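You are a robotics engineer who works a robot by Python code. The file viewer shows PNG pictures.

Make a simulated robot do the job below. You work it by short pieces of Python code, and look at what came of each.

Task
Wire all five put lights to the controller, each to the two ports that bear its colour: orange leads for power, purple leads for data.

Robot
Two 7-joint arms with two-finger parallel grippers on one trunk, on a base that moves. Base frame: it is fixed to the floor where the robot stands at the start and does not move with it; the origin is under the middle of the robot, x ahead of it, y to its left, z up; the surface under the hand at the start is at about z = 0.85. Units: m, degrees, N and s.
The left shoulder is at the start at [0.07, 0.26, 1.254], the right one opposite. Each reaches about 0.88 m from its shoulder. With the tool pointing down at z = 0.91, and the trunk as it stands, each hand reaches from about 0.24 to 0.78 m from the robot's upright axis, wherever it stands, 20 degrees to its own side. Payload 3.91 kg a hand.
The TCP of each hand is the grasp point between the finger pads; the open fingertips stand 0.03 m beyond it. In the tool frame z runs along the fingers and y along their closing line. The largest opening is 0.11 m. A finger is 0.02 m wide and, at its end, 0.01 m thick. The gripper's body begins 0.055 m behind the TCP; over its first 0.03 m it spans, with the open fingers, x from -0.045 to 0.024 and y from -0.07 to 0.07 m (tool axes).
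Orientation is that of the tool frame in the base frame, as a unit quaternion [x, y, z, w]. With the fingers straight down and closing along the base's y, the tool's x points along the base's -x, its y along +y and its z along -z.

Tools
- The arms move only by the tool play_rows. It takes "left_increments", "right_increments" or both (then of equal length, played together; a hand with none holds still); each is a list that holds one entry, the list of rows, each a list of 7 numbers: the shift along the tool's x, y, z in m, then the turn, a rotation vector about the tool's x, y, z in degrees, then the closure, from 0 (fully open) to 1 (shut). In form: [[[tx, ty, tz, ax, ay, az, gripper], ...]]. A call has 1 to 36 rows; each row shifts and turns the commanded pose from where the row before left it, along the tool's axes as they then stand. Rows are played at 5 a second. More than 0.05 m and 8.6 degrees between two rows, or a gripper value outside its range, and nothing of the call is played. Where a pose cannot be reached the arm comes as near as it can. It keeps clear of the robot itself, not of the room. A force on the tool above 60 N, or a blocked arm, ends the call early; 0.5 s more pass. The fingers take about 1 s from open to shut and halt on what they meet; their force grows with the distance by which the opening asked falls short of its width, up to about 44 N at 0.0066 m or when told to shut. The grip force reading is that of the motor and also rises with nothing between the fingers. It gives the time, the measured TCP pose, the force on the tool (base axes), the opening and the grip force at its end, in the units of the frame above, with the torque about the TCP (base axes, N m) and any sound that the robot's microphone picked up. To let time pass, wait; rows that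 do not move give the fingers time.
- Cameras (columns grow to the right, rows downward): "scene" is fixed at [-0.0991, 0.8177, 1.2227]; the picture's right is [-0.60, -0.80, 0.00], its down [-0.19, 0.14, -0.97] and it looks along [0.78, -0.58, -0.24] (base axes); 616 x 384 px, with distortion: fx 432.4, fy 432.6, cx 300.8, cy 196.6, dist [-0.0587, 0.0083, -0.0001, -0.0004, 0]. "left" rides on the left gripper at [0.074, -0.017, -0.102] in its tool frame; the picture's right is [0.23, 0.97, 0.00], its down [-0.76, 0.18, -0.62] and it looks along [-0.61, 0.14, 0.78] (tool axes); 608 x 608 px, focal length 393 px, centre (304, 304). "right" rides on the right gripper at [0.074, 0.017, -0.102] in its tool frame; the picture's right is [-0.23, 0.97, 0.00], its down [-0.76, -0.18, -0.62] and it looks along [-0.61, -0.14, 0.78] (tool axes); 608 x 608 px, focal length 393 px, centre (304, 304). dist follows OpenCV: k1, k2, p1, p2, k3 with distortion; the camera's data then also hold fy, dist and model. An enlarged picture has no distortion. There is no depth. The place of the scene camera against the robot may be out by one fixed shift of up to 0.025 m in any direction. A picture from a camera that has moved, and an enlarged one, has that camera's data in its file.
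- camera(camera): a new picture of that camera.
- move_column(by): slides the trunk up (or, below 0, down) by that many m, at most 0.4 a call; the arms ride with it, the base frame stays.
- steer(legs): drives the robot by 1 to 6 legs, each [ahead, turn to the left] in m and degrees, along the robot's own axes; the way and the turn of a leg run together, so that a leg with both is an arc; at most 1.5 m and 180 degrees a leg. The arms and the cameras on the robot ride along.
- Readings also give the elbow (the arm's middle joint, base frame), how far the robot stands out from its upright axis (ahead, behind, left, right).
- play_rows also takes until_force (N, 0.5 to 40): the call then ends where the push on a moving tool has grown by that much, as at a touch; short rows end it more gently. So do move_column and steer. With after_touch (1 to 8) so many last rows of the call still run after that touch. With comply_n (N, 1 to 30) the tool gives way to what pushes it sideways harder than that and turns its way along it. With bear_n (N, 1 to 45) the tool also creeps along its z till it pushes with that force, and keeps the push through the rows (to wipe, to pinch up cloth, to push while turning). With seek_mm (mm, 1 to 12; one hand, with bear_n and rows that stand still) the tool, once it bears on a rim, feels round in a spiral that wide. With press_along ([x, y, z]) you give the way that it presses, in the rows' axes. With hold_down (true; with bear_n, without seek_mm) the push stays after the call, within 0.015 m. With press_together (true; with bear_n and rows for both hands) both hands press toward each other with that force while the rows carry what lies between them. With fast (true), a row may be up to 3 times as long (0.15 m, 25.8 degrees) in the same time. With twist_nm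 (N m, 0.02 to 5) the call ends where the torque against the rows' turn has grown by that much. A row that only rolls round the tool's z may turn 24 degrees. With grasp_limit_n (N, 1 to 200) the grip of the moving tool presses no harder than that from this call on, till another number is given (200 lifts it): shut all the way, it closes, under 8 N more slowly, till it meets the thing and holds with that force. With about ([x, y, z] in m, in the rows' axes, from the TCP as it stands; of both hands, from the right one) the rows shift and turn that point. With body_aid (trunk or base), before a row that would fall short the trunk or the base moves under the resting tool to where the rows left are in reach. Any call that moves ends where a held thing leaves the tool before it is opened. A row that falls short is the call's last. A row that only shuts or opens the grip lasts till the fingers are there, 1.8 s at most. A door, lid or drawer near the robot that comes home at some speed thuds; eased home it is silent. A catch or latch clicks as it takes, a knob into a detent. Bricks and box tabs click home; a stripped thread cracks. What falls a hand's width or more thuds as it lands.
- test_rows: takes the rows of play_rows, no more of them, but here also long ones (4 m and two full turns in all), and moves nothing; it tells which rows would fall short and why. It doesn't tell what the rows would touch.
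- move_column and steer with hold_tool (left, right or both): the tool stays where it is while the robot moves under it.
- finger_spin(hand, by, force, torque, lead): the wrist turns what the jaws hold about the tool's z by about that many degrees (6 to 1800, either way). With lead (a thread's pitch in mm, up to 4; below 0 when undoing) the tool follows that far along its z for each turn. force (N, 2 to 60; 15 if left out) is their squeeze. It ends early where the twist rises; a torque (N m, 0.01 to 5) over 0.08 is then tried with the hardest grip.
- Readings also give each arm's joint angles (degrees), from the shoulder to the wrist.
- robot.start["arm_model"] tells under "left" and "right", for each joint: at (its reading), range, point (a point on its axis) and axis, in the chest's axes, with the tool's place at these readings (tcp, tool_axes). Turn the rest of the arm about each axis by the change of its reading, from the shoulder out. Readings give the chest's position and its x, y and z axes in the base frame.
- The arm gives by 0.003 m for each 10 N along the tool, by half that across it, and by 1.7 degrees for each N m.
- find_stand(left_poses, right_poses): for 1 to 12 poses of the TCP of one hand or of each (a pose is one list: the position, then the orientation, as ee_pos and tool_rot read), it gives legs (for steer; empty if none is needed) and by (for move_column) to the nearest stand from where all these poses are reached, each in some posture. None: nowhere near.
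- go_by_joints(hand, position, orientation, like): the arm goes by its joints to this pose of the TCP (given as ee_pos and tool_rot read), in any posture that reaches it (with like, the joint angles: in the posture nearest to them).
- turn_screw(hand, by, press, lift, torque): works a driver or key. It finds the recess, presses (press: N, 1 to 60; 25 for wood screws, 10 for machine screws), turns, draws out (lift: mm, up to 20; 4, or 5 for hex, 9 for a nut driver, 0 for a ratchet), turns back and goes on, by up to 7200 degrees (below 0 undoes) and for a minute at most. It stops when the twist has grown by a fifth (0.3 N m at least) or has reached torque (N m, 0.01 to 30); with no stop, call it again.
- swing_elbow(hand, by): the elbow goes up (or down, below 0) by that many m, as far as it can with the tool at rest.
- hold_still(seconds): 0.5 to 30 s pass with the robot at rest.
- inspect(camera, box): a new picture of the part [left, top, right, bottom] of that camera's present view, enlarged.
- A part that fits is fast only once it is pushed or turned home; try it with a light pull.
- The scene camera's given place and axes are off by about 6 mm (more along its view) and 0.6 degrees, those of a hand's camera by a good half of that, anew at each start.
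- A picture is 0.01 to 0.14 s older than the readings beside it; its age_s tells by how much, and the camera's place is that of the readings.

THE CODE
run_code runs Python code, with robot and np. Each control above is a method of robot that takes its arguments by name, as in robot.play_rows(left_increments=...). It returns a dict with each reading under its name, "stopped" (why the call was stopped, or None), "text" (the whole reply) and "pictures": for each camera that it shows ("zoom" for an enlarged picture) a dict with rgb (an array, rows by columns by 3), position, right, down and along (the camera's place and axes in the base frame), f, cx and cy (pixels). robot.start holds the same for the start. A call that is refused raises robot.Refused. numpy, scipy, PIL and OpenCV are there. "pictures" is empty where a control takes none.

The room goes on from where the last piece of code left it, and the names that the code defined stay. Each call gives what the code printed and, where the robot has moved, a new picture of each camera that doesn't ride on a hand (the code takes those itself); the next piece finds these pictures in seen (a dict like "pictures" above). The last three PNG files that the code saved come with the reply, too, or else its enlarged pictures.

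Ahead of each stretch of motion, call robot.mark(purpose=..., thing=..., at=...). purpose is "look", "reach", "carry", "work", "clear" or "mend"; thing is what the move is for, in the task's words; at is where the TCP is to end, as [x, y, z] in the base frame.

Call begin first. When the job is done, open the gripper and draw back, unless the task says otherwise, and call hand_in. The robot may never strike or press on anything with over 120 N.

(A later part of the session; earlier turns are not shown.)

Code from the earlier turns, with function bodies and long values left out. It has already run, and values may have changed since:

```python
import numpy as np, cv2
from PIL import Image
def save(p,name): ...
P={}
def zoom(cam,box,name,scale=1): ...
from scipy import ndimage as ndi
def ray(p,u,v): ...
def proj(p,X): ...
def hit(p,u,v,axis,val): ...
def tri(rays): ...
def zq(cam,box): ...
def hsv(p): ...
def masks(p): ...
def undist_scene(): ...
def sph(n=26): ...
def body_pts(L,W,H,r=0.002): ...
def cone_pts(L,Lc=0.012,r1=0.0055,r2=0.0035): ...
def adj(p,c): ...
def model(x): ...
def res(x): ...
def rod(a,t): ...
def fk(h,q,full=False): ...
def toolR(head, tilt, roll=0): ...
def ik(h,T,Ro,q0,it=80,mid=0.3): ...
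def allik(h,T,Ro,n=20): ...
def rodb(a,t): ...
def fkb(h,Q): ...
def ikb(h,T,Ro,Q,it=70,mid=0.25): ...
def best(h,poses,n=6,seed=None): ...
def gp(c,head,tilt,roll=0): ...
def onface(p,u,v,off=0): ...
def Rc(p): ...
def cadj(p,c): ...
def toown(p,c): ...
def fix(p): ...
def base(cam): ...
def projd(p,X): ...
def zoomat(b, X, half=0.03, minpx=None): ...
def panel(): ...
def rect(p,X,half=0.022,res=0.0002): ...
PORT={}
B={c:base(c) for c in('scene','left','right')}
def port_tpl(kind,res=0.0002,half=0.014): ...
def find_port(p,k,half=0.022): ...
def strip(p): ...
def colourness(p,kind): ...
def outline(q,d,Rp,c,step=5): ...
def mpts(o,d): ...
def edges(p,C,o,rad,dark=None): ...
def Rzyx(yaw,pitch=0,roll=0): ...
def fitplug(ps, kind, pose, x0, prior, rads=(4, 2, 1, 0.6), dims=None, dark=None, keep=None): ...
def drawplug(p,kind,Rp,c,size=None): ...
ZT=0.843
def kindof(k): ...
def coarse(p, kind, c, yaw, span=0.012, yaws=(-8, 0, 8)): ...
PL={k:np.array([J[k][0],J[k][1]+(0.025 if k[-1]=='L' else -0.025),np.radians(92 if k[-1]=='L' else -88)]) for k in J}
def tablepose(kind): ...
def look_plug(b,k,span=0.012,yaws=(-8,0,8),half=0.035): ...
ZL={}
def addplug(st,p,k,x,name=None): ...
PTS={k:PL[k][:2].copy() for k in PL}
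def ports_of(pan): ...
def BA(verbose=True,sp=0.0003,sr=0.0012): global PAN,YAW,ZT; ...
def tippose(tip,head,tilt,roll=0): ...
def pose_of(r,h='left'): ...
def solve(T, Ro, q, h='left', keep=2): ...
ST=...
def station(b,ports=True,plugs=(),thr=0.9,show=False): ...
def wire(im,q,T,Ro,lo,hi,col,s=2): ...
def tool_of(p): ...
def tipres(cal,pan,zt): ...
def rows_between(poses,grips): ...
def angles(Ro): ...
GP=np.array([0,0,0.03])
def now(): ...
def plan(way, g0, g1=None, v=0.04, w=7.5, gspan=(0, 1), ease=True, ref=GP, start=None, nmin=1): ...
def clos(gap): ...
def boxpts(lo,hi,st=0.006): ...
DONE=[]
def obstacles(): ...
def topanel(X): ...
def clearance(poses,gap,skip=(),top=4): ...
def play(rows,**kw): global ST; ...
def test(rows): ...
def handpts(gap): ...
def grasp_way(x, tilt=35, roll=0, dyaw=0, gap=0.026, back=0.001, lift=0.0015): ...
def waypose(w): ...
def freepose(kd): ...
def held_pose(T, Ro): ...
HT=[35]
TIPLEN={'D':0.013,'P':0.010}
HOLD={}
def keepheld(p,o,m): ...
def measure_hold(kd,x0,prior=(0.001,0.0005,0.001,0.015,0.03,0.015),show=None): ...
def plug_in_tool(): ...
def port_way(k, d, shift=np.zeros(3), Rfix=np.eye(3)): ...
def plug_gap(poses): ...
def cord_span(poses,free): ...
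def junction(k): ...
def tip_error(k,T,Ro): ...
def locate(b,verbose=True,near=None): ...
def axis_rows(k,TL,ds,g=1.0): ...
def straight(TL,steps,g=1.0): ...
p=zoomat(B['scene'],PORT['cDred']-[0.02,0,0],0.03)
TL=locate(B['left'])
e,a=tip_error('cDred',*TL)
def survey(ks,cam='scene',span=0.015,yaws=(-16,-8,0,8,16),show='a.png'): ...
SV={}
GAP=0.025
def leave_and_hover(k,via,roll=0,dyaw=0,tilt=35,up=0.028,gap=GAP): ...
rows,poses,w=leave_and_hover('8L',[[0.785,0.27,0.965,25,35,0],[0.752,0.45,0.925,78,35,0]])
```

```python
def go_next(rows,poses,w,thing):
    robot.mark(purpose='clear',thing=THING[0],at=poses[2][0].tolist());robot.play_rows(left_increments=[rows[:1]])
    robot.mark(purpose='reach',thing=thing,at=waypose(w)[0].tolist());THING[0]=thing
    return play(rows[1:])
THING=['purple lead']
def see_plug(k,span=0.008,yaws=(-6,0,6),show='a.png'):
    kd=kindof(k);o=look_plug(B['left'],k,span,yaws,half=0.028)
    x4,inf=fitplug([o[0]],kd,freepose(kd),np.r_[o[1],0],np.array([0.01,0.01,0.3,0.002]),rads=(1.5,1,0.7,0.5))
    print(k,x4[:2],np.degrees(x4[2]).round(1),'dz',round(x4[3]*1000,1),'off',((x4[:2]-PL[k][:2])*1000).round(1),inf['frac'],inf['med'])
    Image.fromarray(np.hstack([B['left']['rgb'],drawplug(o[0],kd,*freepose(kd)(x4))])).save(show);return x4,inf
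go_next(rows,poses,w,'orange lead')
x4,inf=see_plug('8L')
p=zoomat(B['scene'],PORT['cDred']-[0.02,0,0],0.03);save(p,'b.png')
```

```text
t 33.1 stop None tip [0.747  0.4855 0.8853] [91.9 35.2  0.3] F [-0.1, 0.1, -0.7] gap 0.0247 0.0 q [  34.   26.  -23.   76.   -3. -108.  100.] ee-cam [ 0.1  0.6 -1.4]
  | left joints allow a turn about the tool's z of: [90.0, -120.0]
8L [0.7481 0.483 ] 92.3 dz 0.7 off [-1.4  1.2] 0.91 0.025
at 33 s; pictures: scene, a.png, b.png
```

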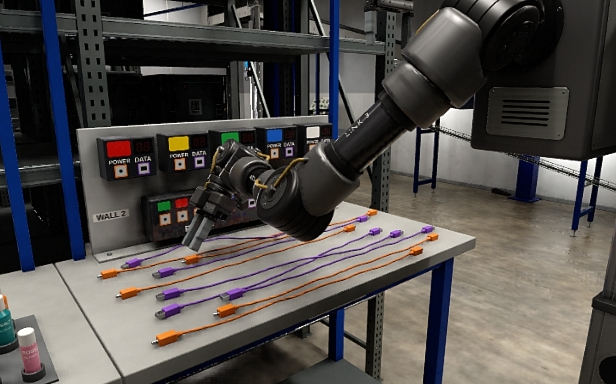

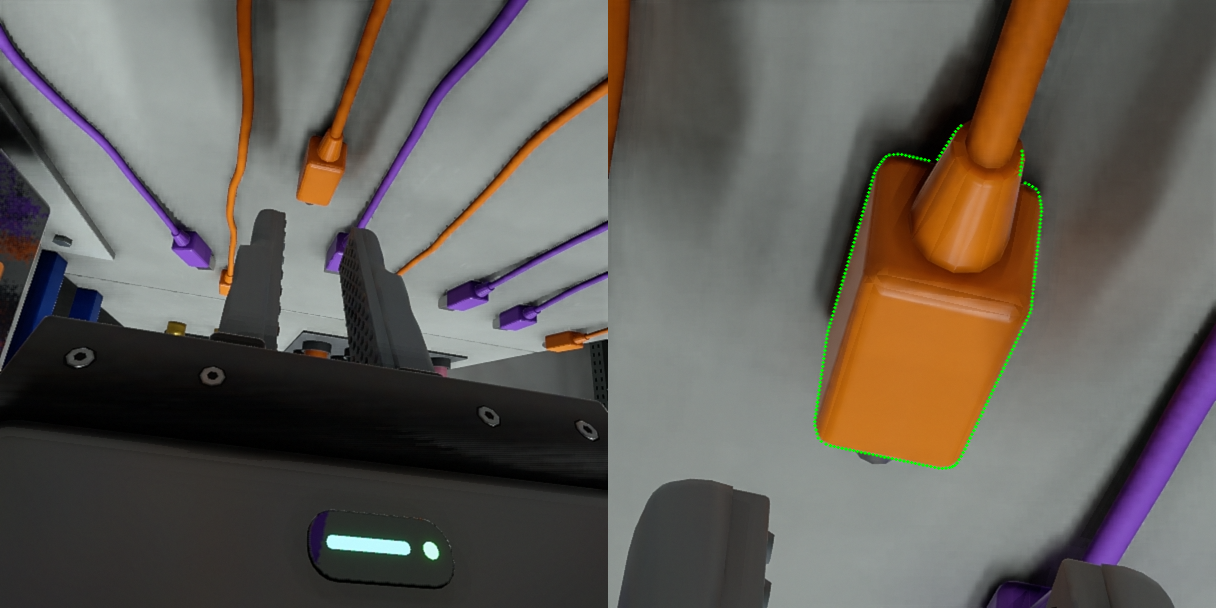

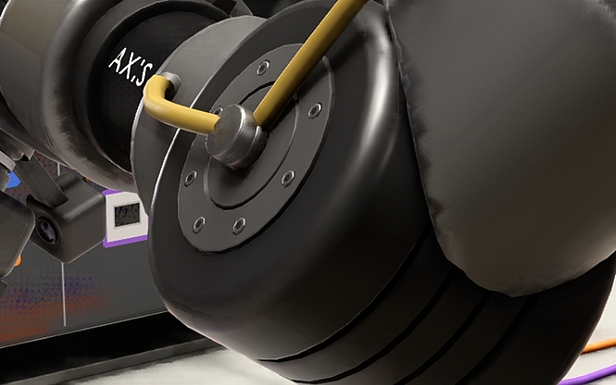

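```python
def grip(k,x4,roll=0,dyaw=0,tilt=35,gap=GAP,lift=0.0017):
    kd=kindof(k);w=grasp_way(x4,tilt,roll,dyaw,gap,back=0.0033,lift=lift)+[0,0,x4[3],0,0,0];HT[0]=tilt
    rows,poses=plan([w],clos(gap),v=0.014);t=test(rows)
    if t!='every row is in reach': print(t);return
    play(rows+[[0,0,0,0,0,0,1.0]]);print('elbow',ST['left_elbow'])
    Tg,Rg=poses[-1];c0=Rg.T@(freepose(kd)(x4)[1]-Tg);c0[1]=0.0002;print('expect',c0*1000)
    return measure_hold(kd,np.r_[c0,0,0,0],show='a.png')
grip('8L',x4)
def carry_plan(k,via,free=None,d=0.008,v=0.04):
    we=port_way(k,d);n,t,Z=panel()
    rows,poses=plan(via+[np.r_[we[:3]-0.024*n+[0,0,0.001],we[3:]],we],1,v=v,w=8)
    print(len(rows),clearance(poses,0.015,skip=('table',)),'tip gap',plug_gap(poses),'span',cord_span(poses,junction(free)) if free else None,test(rows));return rows,poses
rows,poses=carry_plan('cPblue',[[0.752,0.472,0.895,85,35,0],[0.772,0.385,0.925,42,35,0]],'8R')
```

```text
t 35.1 stop None tip [0.7485 0.4848 0.8557] [92.4 35.2 -0.4] F [0.2, 0.5, 0.4] gap 0.0134 43.9 q [  34.   26.  -25.   72.   -2. -104.  102.] ee-cam [-0.4  0.1 -2.8]
  | left joints allow a turn about the tool's z of: [110.0, -140.0]
elbow [0.4473, 0.4128, 1.0342]
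expect [ 2.4483  0.2    29.8176]
hold [ 2.31  0.1  30.01] [-0.09  0.47 -0.53] 0.34 0.02 [0.41 0.15 0.79]
14 [('finger', 'ctrl', 21.4, 14), ('shank', 'ctrl', 38.9, 14), ('body', 'light1', 43.6, 14), ('body', 'light2', 43.6, 14)] tip gap 8.0 span 0.538 every row is in reach
at 35 s; pictures: scene, a.png
```

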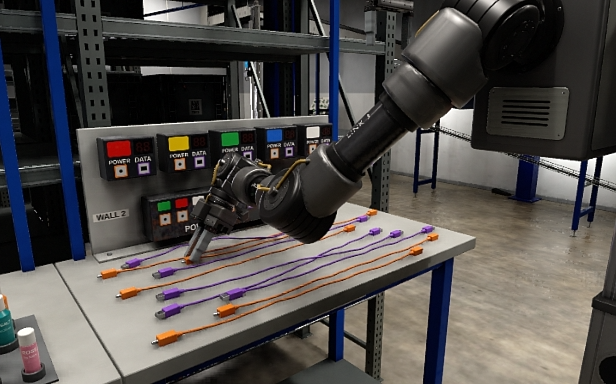

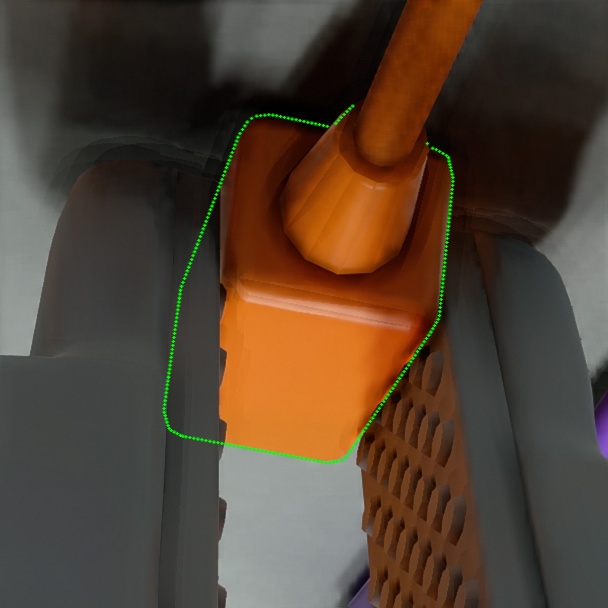

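```python
def chroma(p,kind):
    a=p['rgb'].astype(np.float32);R_,G_,B_=a[...,0],a[...,1],a[...,2]
    return np.clip(R_-B_,0,None)*(R_>G_) if kind=='P' else np.clip(np.minimum(B_-G_,(R_-G_)*2.5),0,None)*1.5
def edges2(p,C,o,rad,dark=None):
    s=np.arange(-rad-4,rad+4.01,0.5);U=o[:,None,4:6]+s[None,:,None]*o[:,None,6:8]-0.5
    pr=ndi.map_coordinates(C,[U[...,1],U[...,0]],order=1,mode='nearest');ar=np.arange(len(o))
    g=-ndi.gaussian_filter1d(pr,2.0,axis=1,order=1);sc=g/(ndi.maximum_filter1d(pr,17,axis=1)+25)
    j=(sc*np.exp(-0.5*(s/(rad*1.2))**2))[:,8:-8].argmax(1)+8
    for _ in range(3): j=np.clip(j+np.where(g[ar,j+1]>g[ar,j],1,np.where(g[ar,j-1]>g[ar,j],-1,0)),8,len(s)-9)
    g0,g1,g2=g[ar,j-1],g[ar,j],g[ar,j+1];dj=np.clip(0.5*(g0-g2)/np.minimum(g0-2*g1+g2,-1e-9),-1,1)
    ok=((pr[ar,j-8]-pr[ar,j+8])/(pr[ar,j-8]+20)>0.22)&(U.min((1,2))>0)&(U[...,0].max(1)<C.shape[1]-1)&(U[...,1].max(1)<C.shape[0]-1)
    return o[:,4:6]+(s[j]+dj*0.5)[:,None]*o[:,6:8],ok
_col,_edg,_fit=colourness,edges,fitplug
def fitplug2(*a,**k):
    global colourness,edges
    colourness,edges=chroma,edges2
    try: return _fit(*a,**k)
    finally: colourness,edges=_col,_edg
def measure_hold(kd,x0,prior=(0.0007,0.0004,0.0007,0.012,0.02,0.012),show=None):
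    T,Ro=tool_of(B['left']);p=zoomat(B['left'],T+Ro@x0[:3],0.022)
    x,inf=fitplug2([p],kd,held_pose(T,Ro),x0,np.array(prior),rads=(1.5,1,0.7,0.5),keep=keepheld)
    HOLD.update(kd=kd,x=x);print('hold',(x[:3]*1000).round(2),np.degrees(x[3:]).round(2),inf['frac'],inf['med'],(inf['sd'][:3]*1000).round(2))
    if show: Image.fromarray(np.hstack([B['left']['rgb'],drawplug(p,kd,*held_pose(T,Ro)(x))])).save(show)
    return x
for i in range(2): measure_hold('P',np.array([0.00245,0.0002,0.0298,0,0,0]),show='a.png')
x,inf=fitplug2([P['h']],'D',held_pose(*tool_of(P['h'])),np.array([0.0056,0.0002,0.0297,0,0,0]),np.array((0.001,0.0005,0.001,0.015,0.03,0.015)),rads=(1.5,1,0.7,0.5),keep=keepheld);print(x[:3]*1000,np.degrees(x[3:]),inf)
# pin of the orange plug, from the right camera
p,x,_=ZL['right','6R'];x,inf=fitplug([p],'P',tablepose('P'),x,np.array([0.01,0.01,0.3]));Rp,c=tablepose('P')(x)
im=cv2.resize(p['rgb'],None,fx=2,fy=2,interpolation=cv2.INTER_CUBIC);wire(im,fix(p),c,Rp,[0.014,-0.003,0],[0.024,0.003,0],(0,0,255));Image.fromarray(im[400:850,350:900]).save('b.png')
```

```text
hold [ 1.99  0.16 30.61] [ 0.09  0.53 -0.18] 0.63 0.043 [0.44 0.19 0.84]
hold [ 1.86  0.2  30.84] [ 0.05  0.43 -0.2 ] 0.63 0.041 [0.38 0.16 0.72]
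[ 4.7176  0.2624 29.7059] [ 0.4172 -1.66    0.2535] {'n': 82, 'frac': 0.66, 'med': 0.03, 'sd': array([0.0003, 0.0001, 0.0006, 0.0037, 0.0071, 0.0071])}
at 35 s; pictures: a.png, b.png
```

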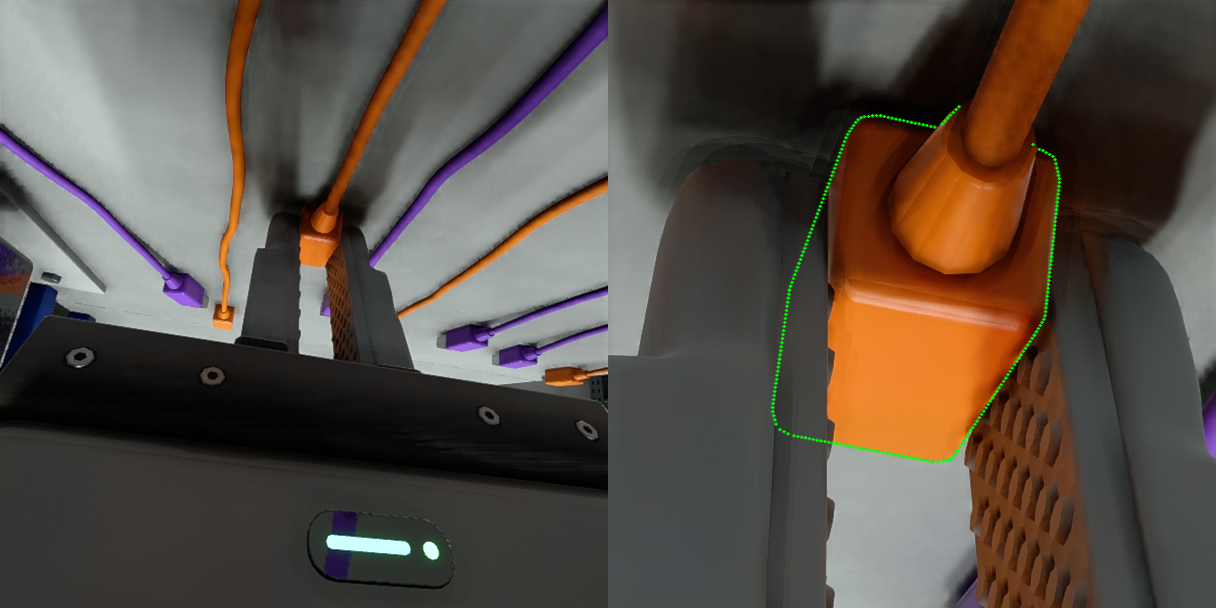

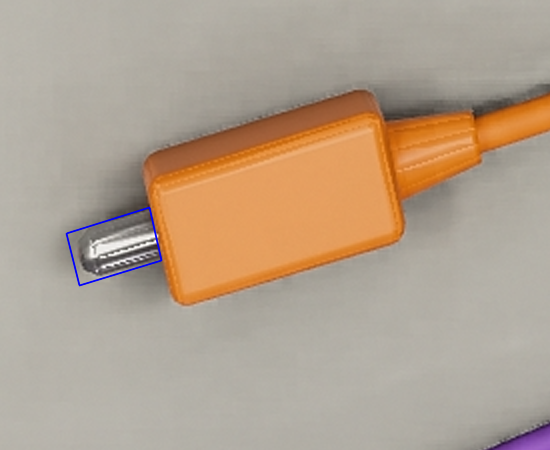

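```python
TIPLEN['P']=0.0095
def carry(k,rows,poses,what):
    robot.mark(purpose='carry',thing=what,at=poses[-1][0].tolist());THING[0]=what
    play(rows);return check(k)
def check(k,show='a.png'):
    global TL
    measure_hold(HOLD['kd'],HOLD['x'],show=show);TL=locate(B['left'],near=PORT[k]);e,a=tip_error(k,*TL);print('tip against port',(e*1000).round(2),a.round(2));return e,a
rows,poses=carry_plan('cPblue',[[0.752,0.472,0.895,85,35,0],[0.772,0.385,0.925,42,35,0]],'8R')
carry('cPblue',rows,poses,'orange lead, blue power port of the controller');
```

```text
14 [('finger', 'ctrl', 21.7, 14), ('shank', 'ctrl', 39.2, 14), ('body', 'light1', 43.7, 14), ('body', 'light2', 43.8, 14)] tip gap 8.0 span 0.538 every row is in reach
t 38.4 stop None tip [0.8365 0.3197 0.9253] [ 1.9 35.3  0.1] F [-0.1, 0.1, 0.1] gap 0.0134 43.4 q [ 28.   3.  14.  92. -36. -84.  24.] ee-cam [ 0.6  0.7 -0.4]
  | left joints allow a turn about the tool's z of: [290.0, -250.0]
hold [ 1.73  0.28 31.17] [ 0.42  0.14 -0.13] 0.62 0.023 [0.26 0.11 0.49]
locate {'cPred': (76, 0.02), 'cPwhite': (76, 0.12), 'cPyellow': (42, 0.01), 'cPblue': (18, 0.07), 'cDyellow': (76, 0.03), 'cDblue': (57, 0.04)} dT [-1.1   1.06 -0.11] dR [0.03 0.01 0.01] band -0.0
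tip against port [-8.73  0.28  0.67] [-0.03 -0.2   0.64]
at 38 s; pictures: scene, a.png
```

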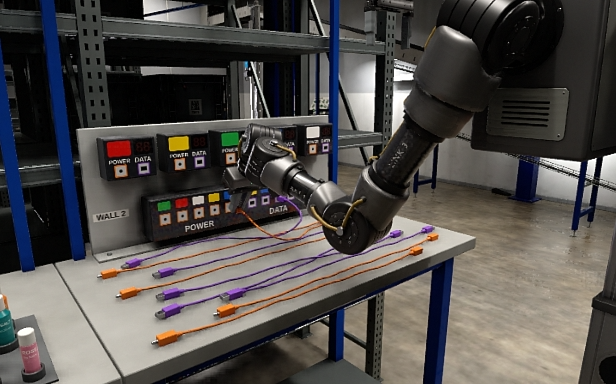

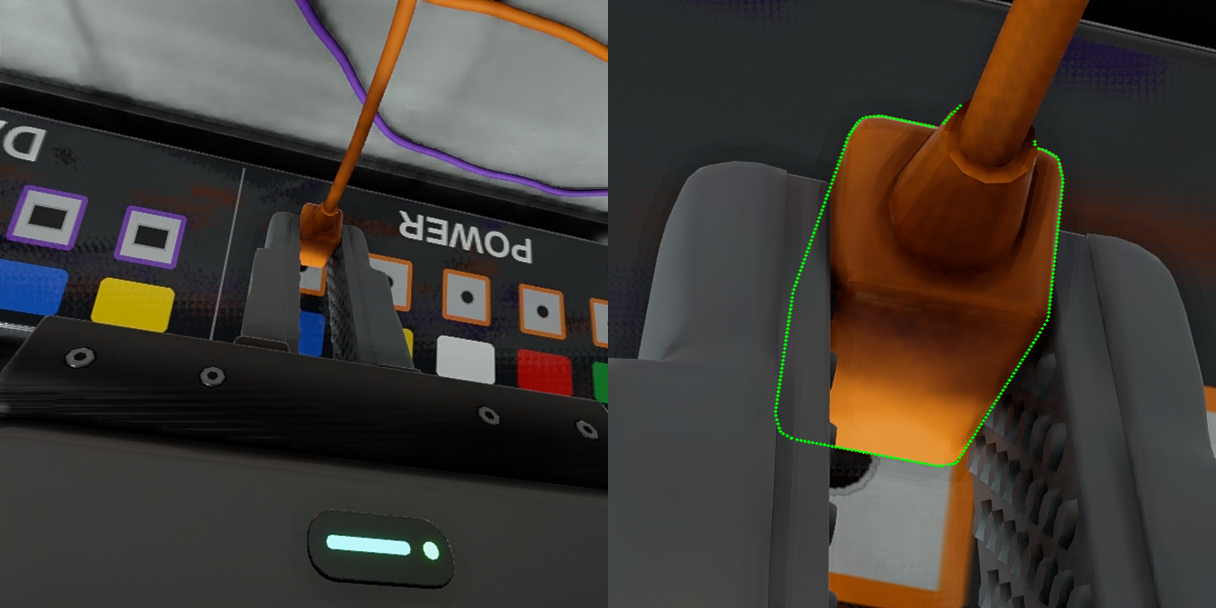

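```python
def push(k,over=0.005,force=20):
    full=TIPLEN[HOLD['kd']];d0=-tip_error(k,*TL)[0][0]
    ds=list(np.linspace(d0,0.002,3)[1:])+list(np.linspace(0.002,-full-over,int(np.ceil((full+over+0.002)/0.0025))+1)[1:])
    rows,poses=axis_rows(k,TL,ds);rows+=[[0,0,0,0,0,0,1.0]]*2
    robot.mark(purpose='work',thing=THING[0],at=waypose(port_way(k,-full))[0].tolist())
    play(rows,until_force=force);return check(k)
push('cPblue');
```

```text
t 40.8 stop None tip [0.8537 0.3206 0.9253] [ 1.5 34.8  0.2] F [-12.4, 2.0, -0.5] gap 0.0134 44.1 q [ 31.   5.  11.  86. -34. -82.  24.] ee-cam [-0.4  0.5 -0.8]
  | left joints allow a turn about the tool's z of: [320.0, -230.0]
  | heard: snap
hold [ 1.71  0.29 31.22] [ 0.38  0.09 -0.05] 0.64 0.016 [0.23 0.1  0.44]
locate {'cPred': (57, 0.03), 'cPwhite': (69, 0.13), 'cPyellow': (64, 0.02), 'cPblue': (11, 0.05), 'cDyellow': (76, 0.03), 'cDblue': (38, 0.06)} dT [ 0.19  0.8  -0.54] dR [ 0.07  0.   -0.04] band -0.01
tip against port [9.84 0.14 0.08] [0.18 0.28 0.1 ]
at 41 s; pictures: scene, a.png
```

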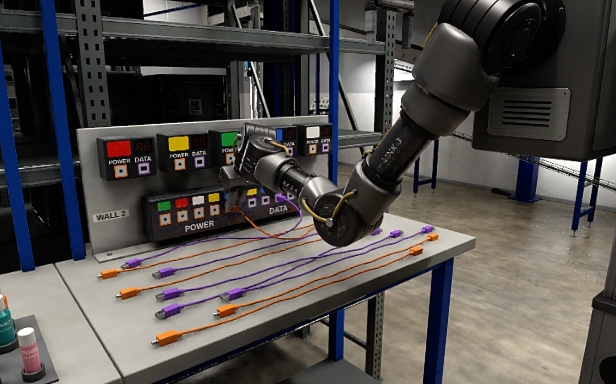

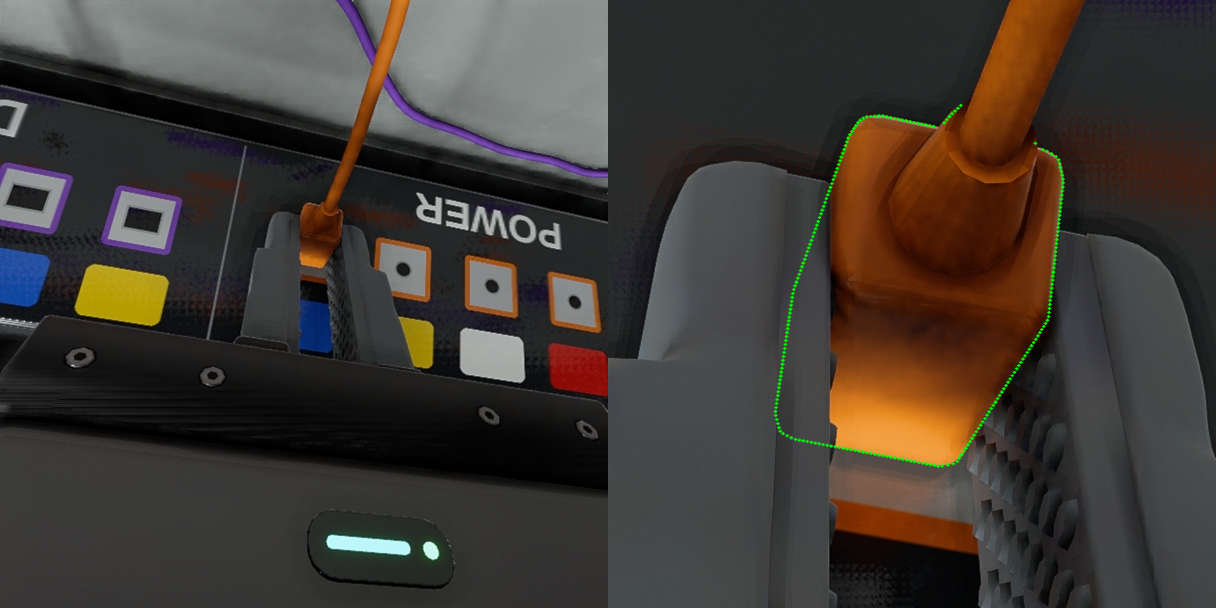

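```python
def tug(k):
    n,t,Z=panel();f=-np.array(ST['left_force'])@n;d=max(f,0)*0.00043+0.0015
    d0=tip_error(k,*TL)[0][0];play(straight(TL,[-d*0.55,-d*0.45,0,0]));e,a=check(k,None);f=np.array(ST['left_force'])@n
    ok=f>1.0 and e[0]>TIPLEN[HOLD['kd']]-0.0012;print('pull',round(f,1),'N; depth',round(d0*1000,1),'->',round(e[0]*1000,1),'holds' if ok else 'CHECK')
    if ok: DONE.append(k)
    return ok
if tug('cPblue'):
    rows,poses,w=leave_and_hover('9L',[[0.78,0.44,0.965,30,35,0],[0.778,0.615,0.925,80,35,0]])
```

```text
t 41.7 stop None tip [0.8544 0.3208 0.9249] [ 1.1 35.6  0. ] F [5.2, 2.1, 0.8] gap 0.0134 43.5 q [ 30.   4.  12.  87. -35. -82.  24.] ee-cam [-0.1  0.4 -1.3]
  | left joints allow a turn about the tool's z of: [320.0, -240.0]
hold [ 1.68  0.31 31.27] [0.35 0.07 0.  ] 0.63 0.018 [0.23 0.1  0.44]
locate {'cPred': (57, 0.01), 'cPwhite': (71, 0.12), 'cPyellow': (64, 0.01), 'cPblue': (11, 0.04), 'cDyellow': (76, 0.04), 'cDblue': (38, 0.04)} dT [-0.57  0.74 -0.34] dR [ 0.06  0.01 -0.  ] band -0.01
tip against port [9.84 0.15 0.17] [ 0.11 -0.54 -0.29]
pull 5.3 N; depth 9.8 -> 9.8 holds
15 [('body', 'light0', 21.6, 9), ('body', 'ctrl', 31.9, 10), ('body', 'light1', 32.3, 11), ('cam', 'ctrl', 37.9, 11)] every row is in reach
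at 42 s; pictures: scene, 298_zoom.png, 299_zoom.png, 300_zoom.png
```

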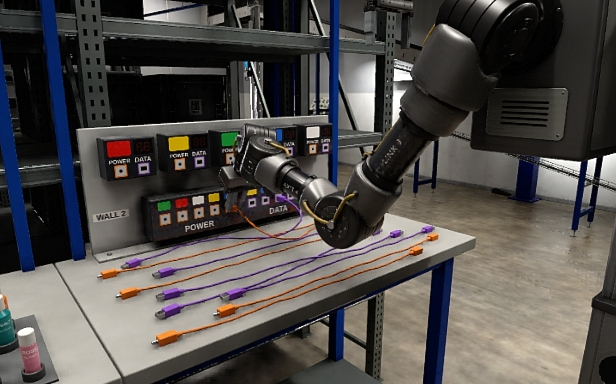

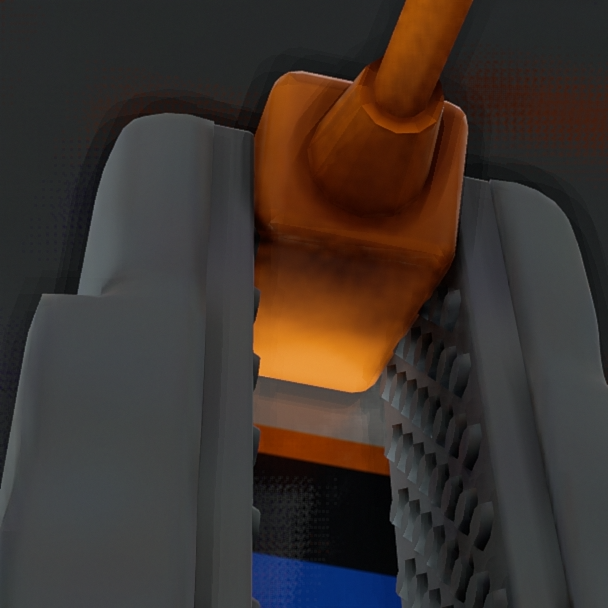

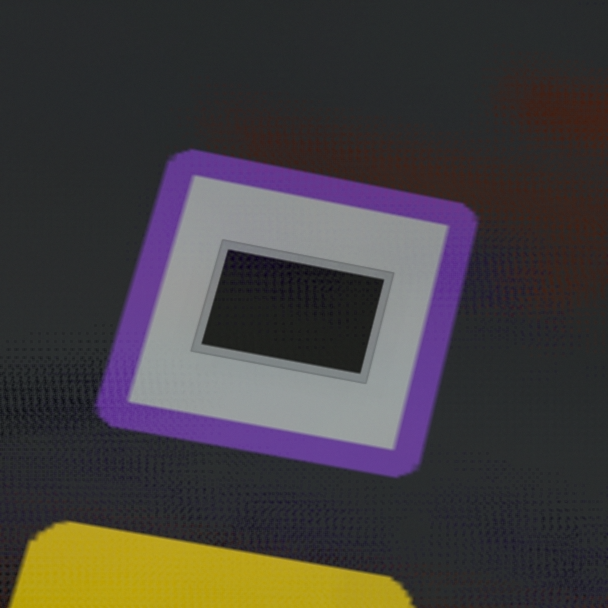

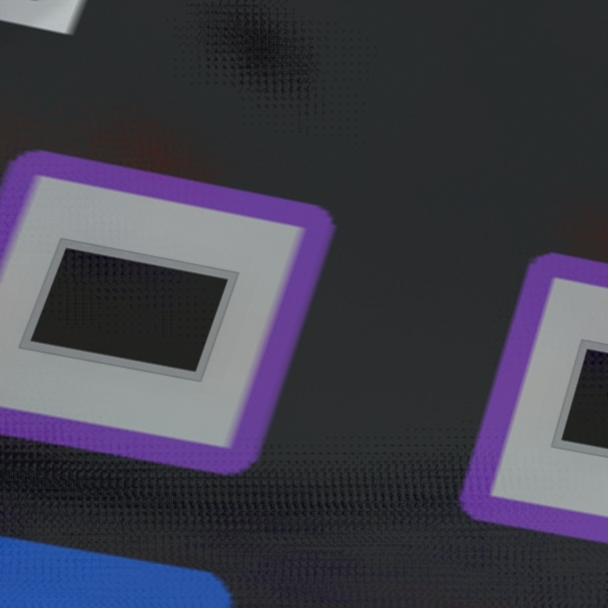

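```python
def tug(k):
    n,t,Z=panel();f=-np.array(ST['left_force'])@n;d=max(f,0)*0.00039+0.0012
    d0=tip_error(k,*TL)[0][0];play(straight(TL,[-d*0.55,-d*0.45,0,0]));e,a=check(k);f=np.array(ST['left_force'])@n
    ok=f>0.8 and e[0]>TIPLEN[HOLD['kd']]-0.0012;print('pull',round(f,1),'N; depth',round(d0*1000,1),'->',round(e[0]*1000,1),'holds' if ok else 'CHECK')
    if ok: DONE.append(k)
    return ok
go_next(rows,poses,w,'orange lead')
x4,inf=see_plug('9L')
```

```text
t 46.7 stop None tip [0.7785 0.6482 0.8848] [91.8 35.2  0.5] F [0.4, -0.4, -0.1] gap 0.0245 0.0 q [ 45.  32. -18.  48.  -1. -86.  84.] ee-cam [-1.4  0.2 -0. ]
  | left joints allow a turn about the tool's z of: [320.0, -150.0]
9L [0.7791 0.6474] 91.9 dz 0.5 off [-0.5 -0.6] 0.82 0.02
at 47 s; pictures: scene, a.png
```

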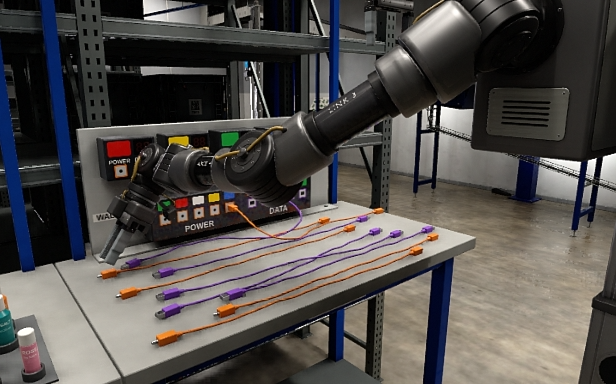

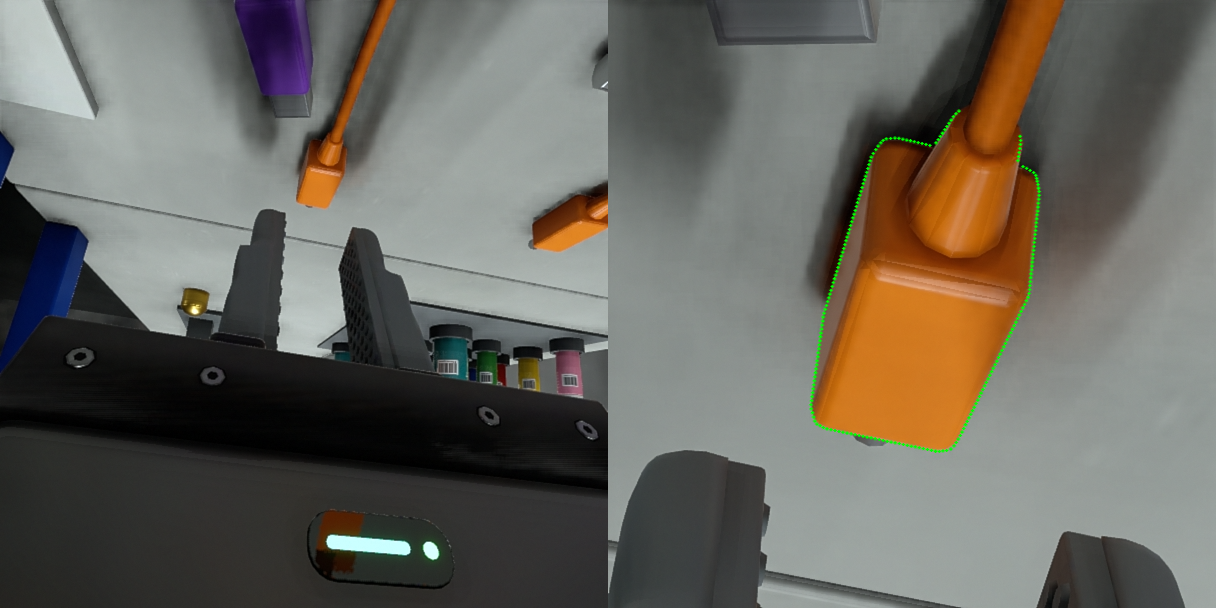

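```python
grip('9L',x4)
rows,poses=carry_plan('cPwhite',[[0.772,0.632,0.897,84,35,0],[0.772,0.51,0.928,40,35,0]],'9R')
```

```text
t 48.5 stop None tip [0.7802 0.6507 0.8559] [92.1 35.   0.1] F [0.9, 0.5, 0.2] gap 0.0135 44.4 q [ 46.  30. -20.  40.   0. -80.  85.] ee-cam [0.9 1.9 1.1]
  | left joints allow a turn about the tool's z of: [310.0, -140.0]
elbow [0.4874, 0.4451, 1.0933]
expect [ 2.4483  0.2    29.8176]
hold [ 1.26  0.29 29.73] [ 0.17 -0.29 -0.09] 0.63 0.038 [0.27 0.12 0.51]
14 [('finger', 'ctrl', 21.5, 14), ('body', 'light1', 30.2, 0), ('body', 'light0', 30.5, 0), ('body', 'ctrl', 30.8, 0)] tip gap 8.0 span 0.538 every row is in reach
at 49 s; pictures: scene, a.png
```

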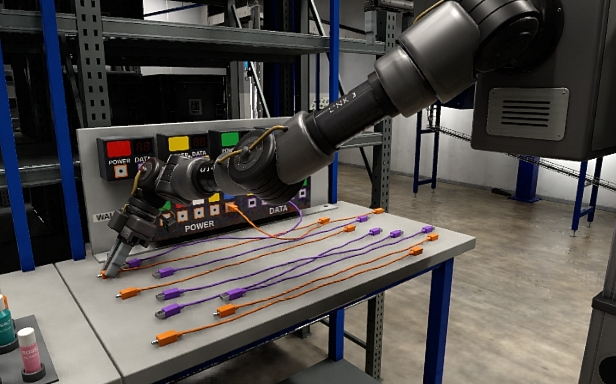

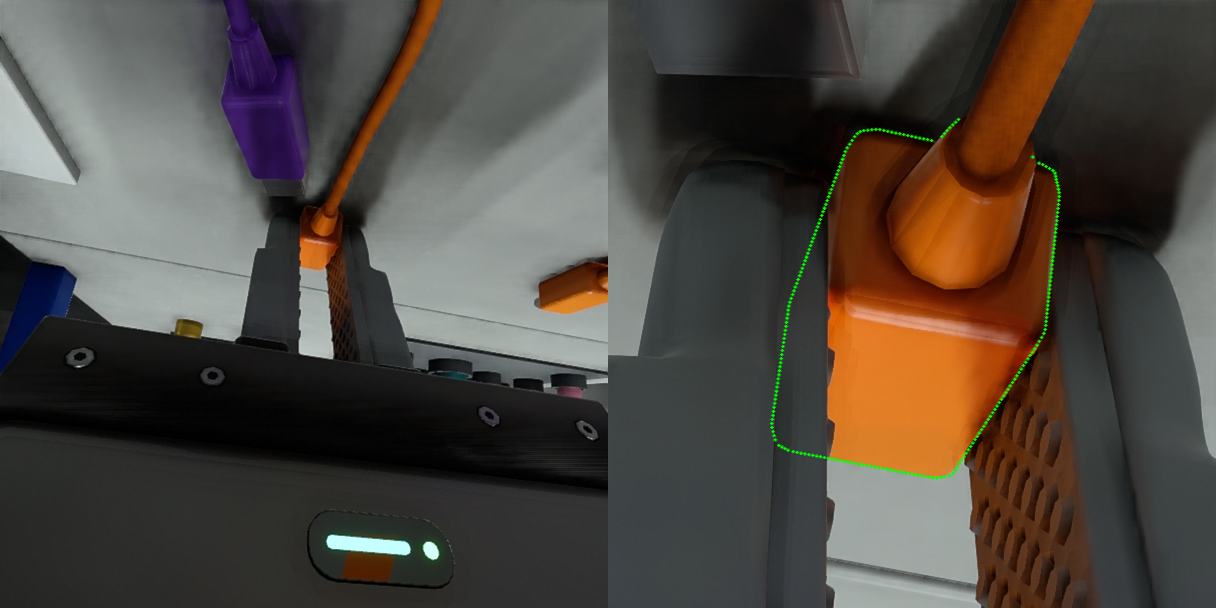

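```python
def plug_in(k,e,a):
    if not(-0.014<e[0]<-0.003 and np.abs(e[1:]).max()<0.004 and np.abs(a).max()<4): print('NOT ALIGNED');return False
    e,a=push(k);snap='snap' in ST['text']
    if not snap or e[0]<TIPLEN[HOLD['kd']]-0.0012: print('NO SNAP OR SHALLOW');return False
    return tug(k)
e,a=carry('cPwhite',rows,poses,'orange lead, white power port of the controller')
ok=plug_in('cPwhite',e,a)
B['right']=base('right');save(B['right'],'r.png');zoom('scene',[90,195,450,350],'b',1.9);
```

```text
t 51.8 stop None tip [0.8318 0.4077 0.9243] [ 1.5 34.8  0.2] F [0.3, 0.3, 0.1] gap 0.0135 43.5 q [ 32.   5.  30.  86. -51. -83.  22.] ee-cam [ 0.8  0.7 -1.8]
  | left joints allow a turn about the tool's z of: [270.0, -350.0]
hold [ 1.22  0.32 29.89] [ 0.52 -0.3  -0.28] 0.63 0.029 [0.25 0.11 0.47]
locate {'cPgreen': (76, 0.01), 'cPred': (36, 0.08), 'cPwhite': (15, 0.14), 'cPyellow': (76, 0.01), 'cPblue': (36, 0.03)} dT [-1.33  1.26  0.52] dR [ 0.02 -0.    0.02] band 0.01
tip against port [-11.35   2.46   1.62] [-0.08 -0.09  0.32]
t 54.3 stop None tip [0.8532 0.4073 0.924 ] [ 1.2 34.5  0.4] F [-12.4, 2.6, 2.7] gap 0.0135 44.1 q [ 34.   9.  24.  80. -46. -80.  22.] ee-cam [ 0.1 -0.7 -0.5]
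  | left joints allow a turn about the tool's z of: [280.0, -340.0]
  | heard: snap
hold [ 1.21  0.34 29.93] [ 0.42 -0.45 -0.24] 0.65 0.021 [0.23 0.1  0.44]
locate {'cPgreen': (76, 0.02), 'cPred': (55, 0.04), 'cPwhite': (11, 0.02), 'cPyellow': (76, 0.01), 'cPblue': (40, 0.02)} dT [-1.39  0.1  -0.75] dR [-0.04  0.02  0.05] band 0.01
tip against port [9.98 0.14 0.04] [ 0.09  0.03 -0.05]
t 55.1 stop None tip [0.8522 0.4058 0.9233] [ 1.3 35.3  0.3] F [4.1, 5.9, 3.2] gap 0.0135 43.7 q [ 33.   8.  24.  81. -46. -79.  22.] ee-cam [-1.   0.8 -0.2]
  | left joints allow a turn about the tool's z of: [280.0, -340.0]
hold [ 1.2   0.35 29.96] [ 0.38 -0.48 -0.18] 0.65 0.018 [0.23 0.1  0.44]
locate {'cPgreen': (76, 0.01), 'cPred': (55, 0.04), 'cPwhite': (11, 0.02), 'cPyellow': (76, 0.01), 'cPblue': (41, 0.03)} dT [-0.42  1.59 -0.25] dR [0.05 0.01 0.04] band 0.01
tip against port [9.97 0.13 0.11] [ 0.13 -0.74  0.01]
pull 4.3 N; depth 10.0 -> 10.0 holds
b (385, 616, 3) 726.7 361.5 62.2
at 55 s; pictures: scene, a.png, r.png, b.png
```

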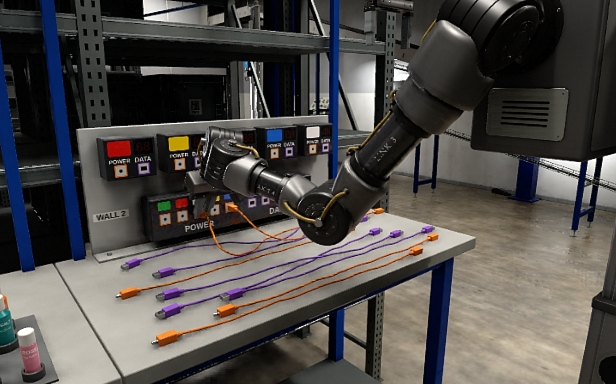

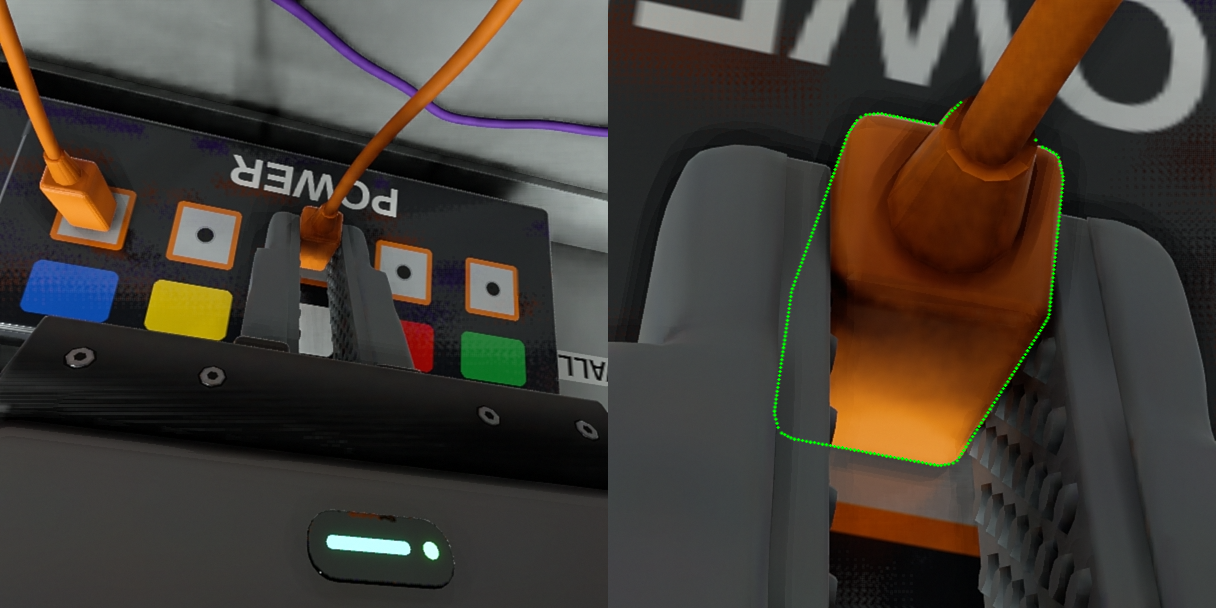

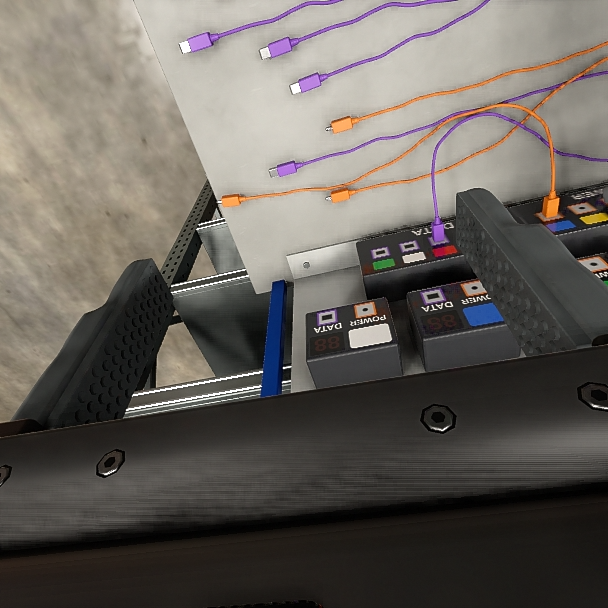

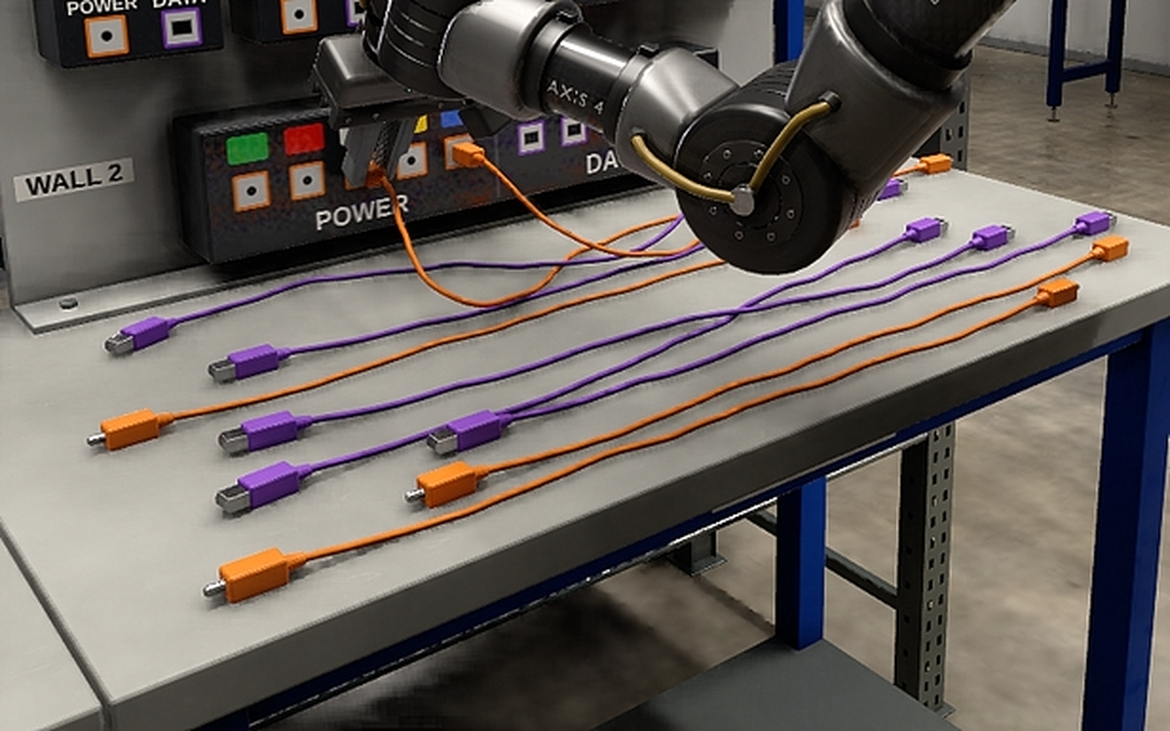

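```python
PL['8R']=np.array([0.772,-0.13,np.radians(-88)]);PL['9R']=np.array([0.803,0.04,np.radians(-88)])
survey(['8R','9R','7R','6R'],'right',show='b.png')
zoom('right',[200,90,460,350],'a',1.6)
R1=fix(B['right']);print('edge',hit(R1,220,203,2,ZT),hit(R1,134,0,2,ZT),hit(R1,256,292,2,ZT))
for tl in(15,20,25,35):
  for bz in(1.3035,1.36,1.42):
    ps=[gp(PORT[k]-[0.015,0,0],2,tl) for k in('lPred','lDred','lPyellow','lPgreen','lPblue','lDblue','lPwhite','lDwhite')]
    m,Q=best('left',[(T_-[0.161,0.002,bz],R_) for T_,R_ in ps],n=16);print(tl,bz,m.round())
```

```text
8R [ 0.7724 -0.1313] -95.6 moved [ 0.4 -1.3] 0.98 0.166
9R [0.8023 0.0367] -88.4 moved [-0.7 -3.3] 0.93 0.175
7R [ 0.7436 -0.0336] -87.5 moved [ 2.1 -1.2] 1.0 0.039
6R [0.7015 0.0563] -86.7 moved [ 2. -1.] 1.0 0.049
a (608, 608, 3) 918.9 243.2 500.4
edge [ 0.775  -0.1518  0.8475] [ 0.5107 -0.1611  0.8475] [ 0.9567 -0.1484  0.8475]
15 1.3035 [18. 20. 20. 20. 18.  4. 15.  6.]
15 1.36 [28. 22. 23. 22.  9. 17. 15.  8.]
15 1.42 [34. 32. 23. 23. 18. 19. 15.  9.]
20 1.3035 [23. 23. 23. 21. 18. 17. 14. 10.]
20 1.36 [28. 23. 25. 23. 12. 13. 11.  9.]
20 1.42 [35. 33. 27. 25. 21. 18. 17. 11.]
25 1.3035 [24. 24. 25. 22.  8. 16. 14. 13.]
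25 1.36 [27. 25. 26. 24. 20. 18. 15. 10.]
25 1.42 [38. 35. 28. 24. 22. 21. 17. 13.]
35 1.3035 [28. 28. 26. 25. 18. 16. 17. 12.]
35 1.36 [32. 30. 37. 30. 23. 23. 19. 16.]
35 1.42 [48. 40. 33. 30. 30. 29. 24. 17.]
at 55 s; pictures: b.png, a.png
```

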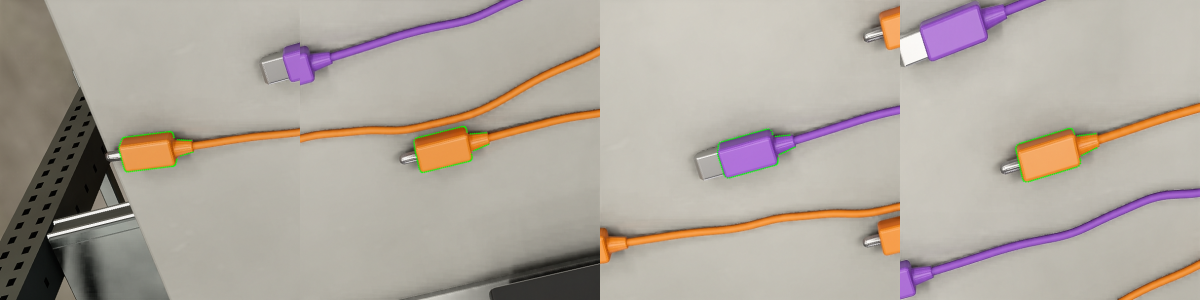

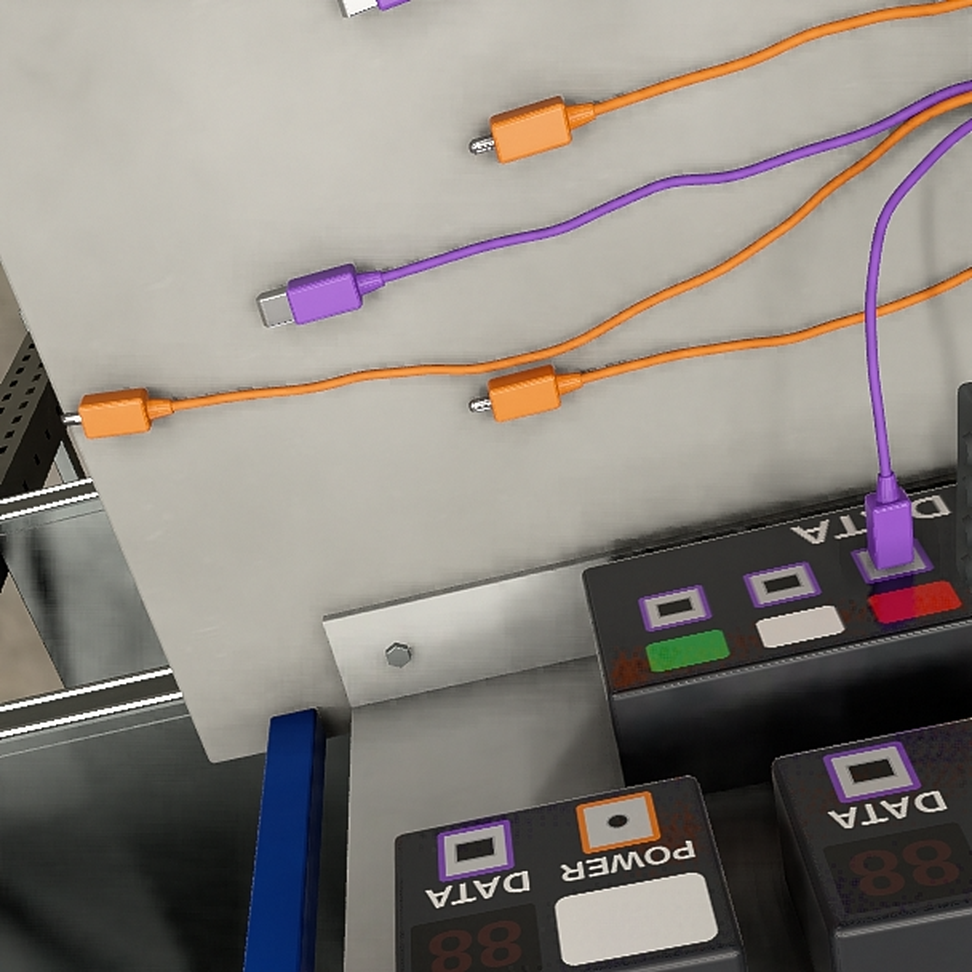

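```python
for k in('8R','9R'): PL[k]=SV[k]-[0.002,-0.001,0]
rows,poses,w=leave_and_hover('6L',[[0.76,0.50,0.965,35,35,0],[0.675,0.615,0.925,82,35,0]])
go_next(rows,poses,w,'orange lead');print(ST['left_elbow'])
x4,inf=see_plug('6L')
```

```text
15 [('finger', 'cPwhite', 39.3, 0), ('finger', 'ctrl', 57.8, 0), ('body', 'light1', 69.9, 0), ('shank', 'cPwhite', 70.9, 0)] every row is in reach
t 59.9 stop None tip [0.6656 0.644  0.8841] [92.9 34.7  0.7] F [-0.3, 0.8, 0.8] gap 0.0249 0.0 q [  21.   35.    3.   81.  -18. -100.   95.] ee-cam [-1.2  0.6 -0.5]
  | left joints allow a turn about the tool's z of: [120.0, -150.0]
[0.3701, 0.4778, 1.0237]
6L [0.6659 0.641 ] 93.4 dz 0.8 off [-0.6  0.2] 0.95 0.028
at 60 s; pictures: scene, a.png
```

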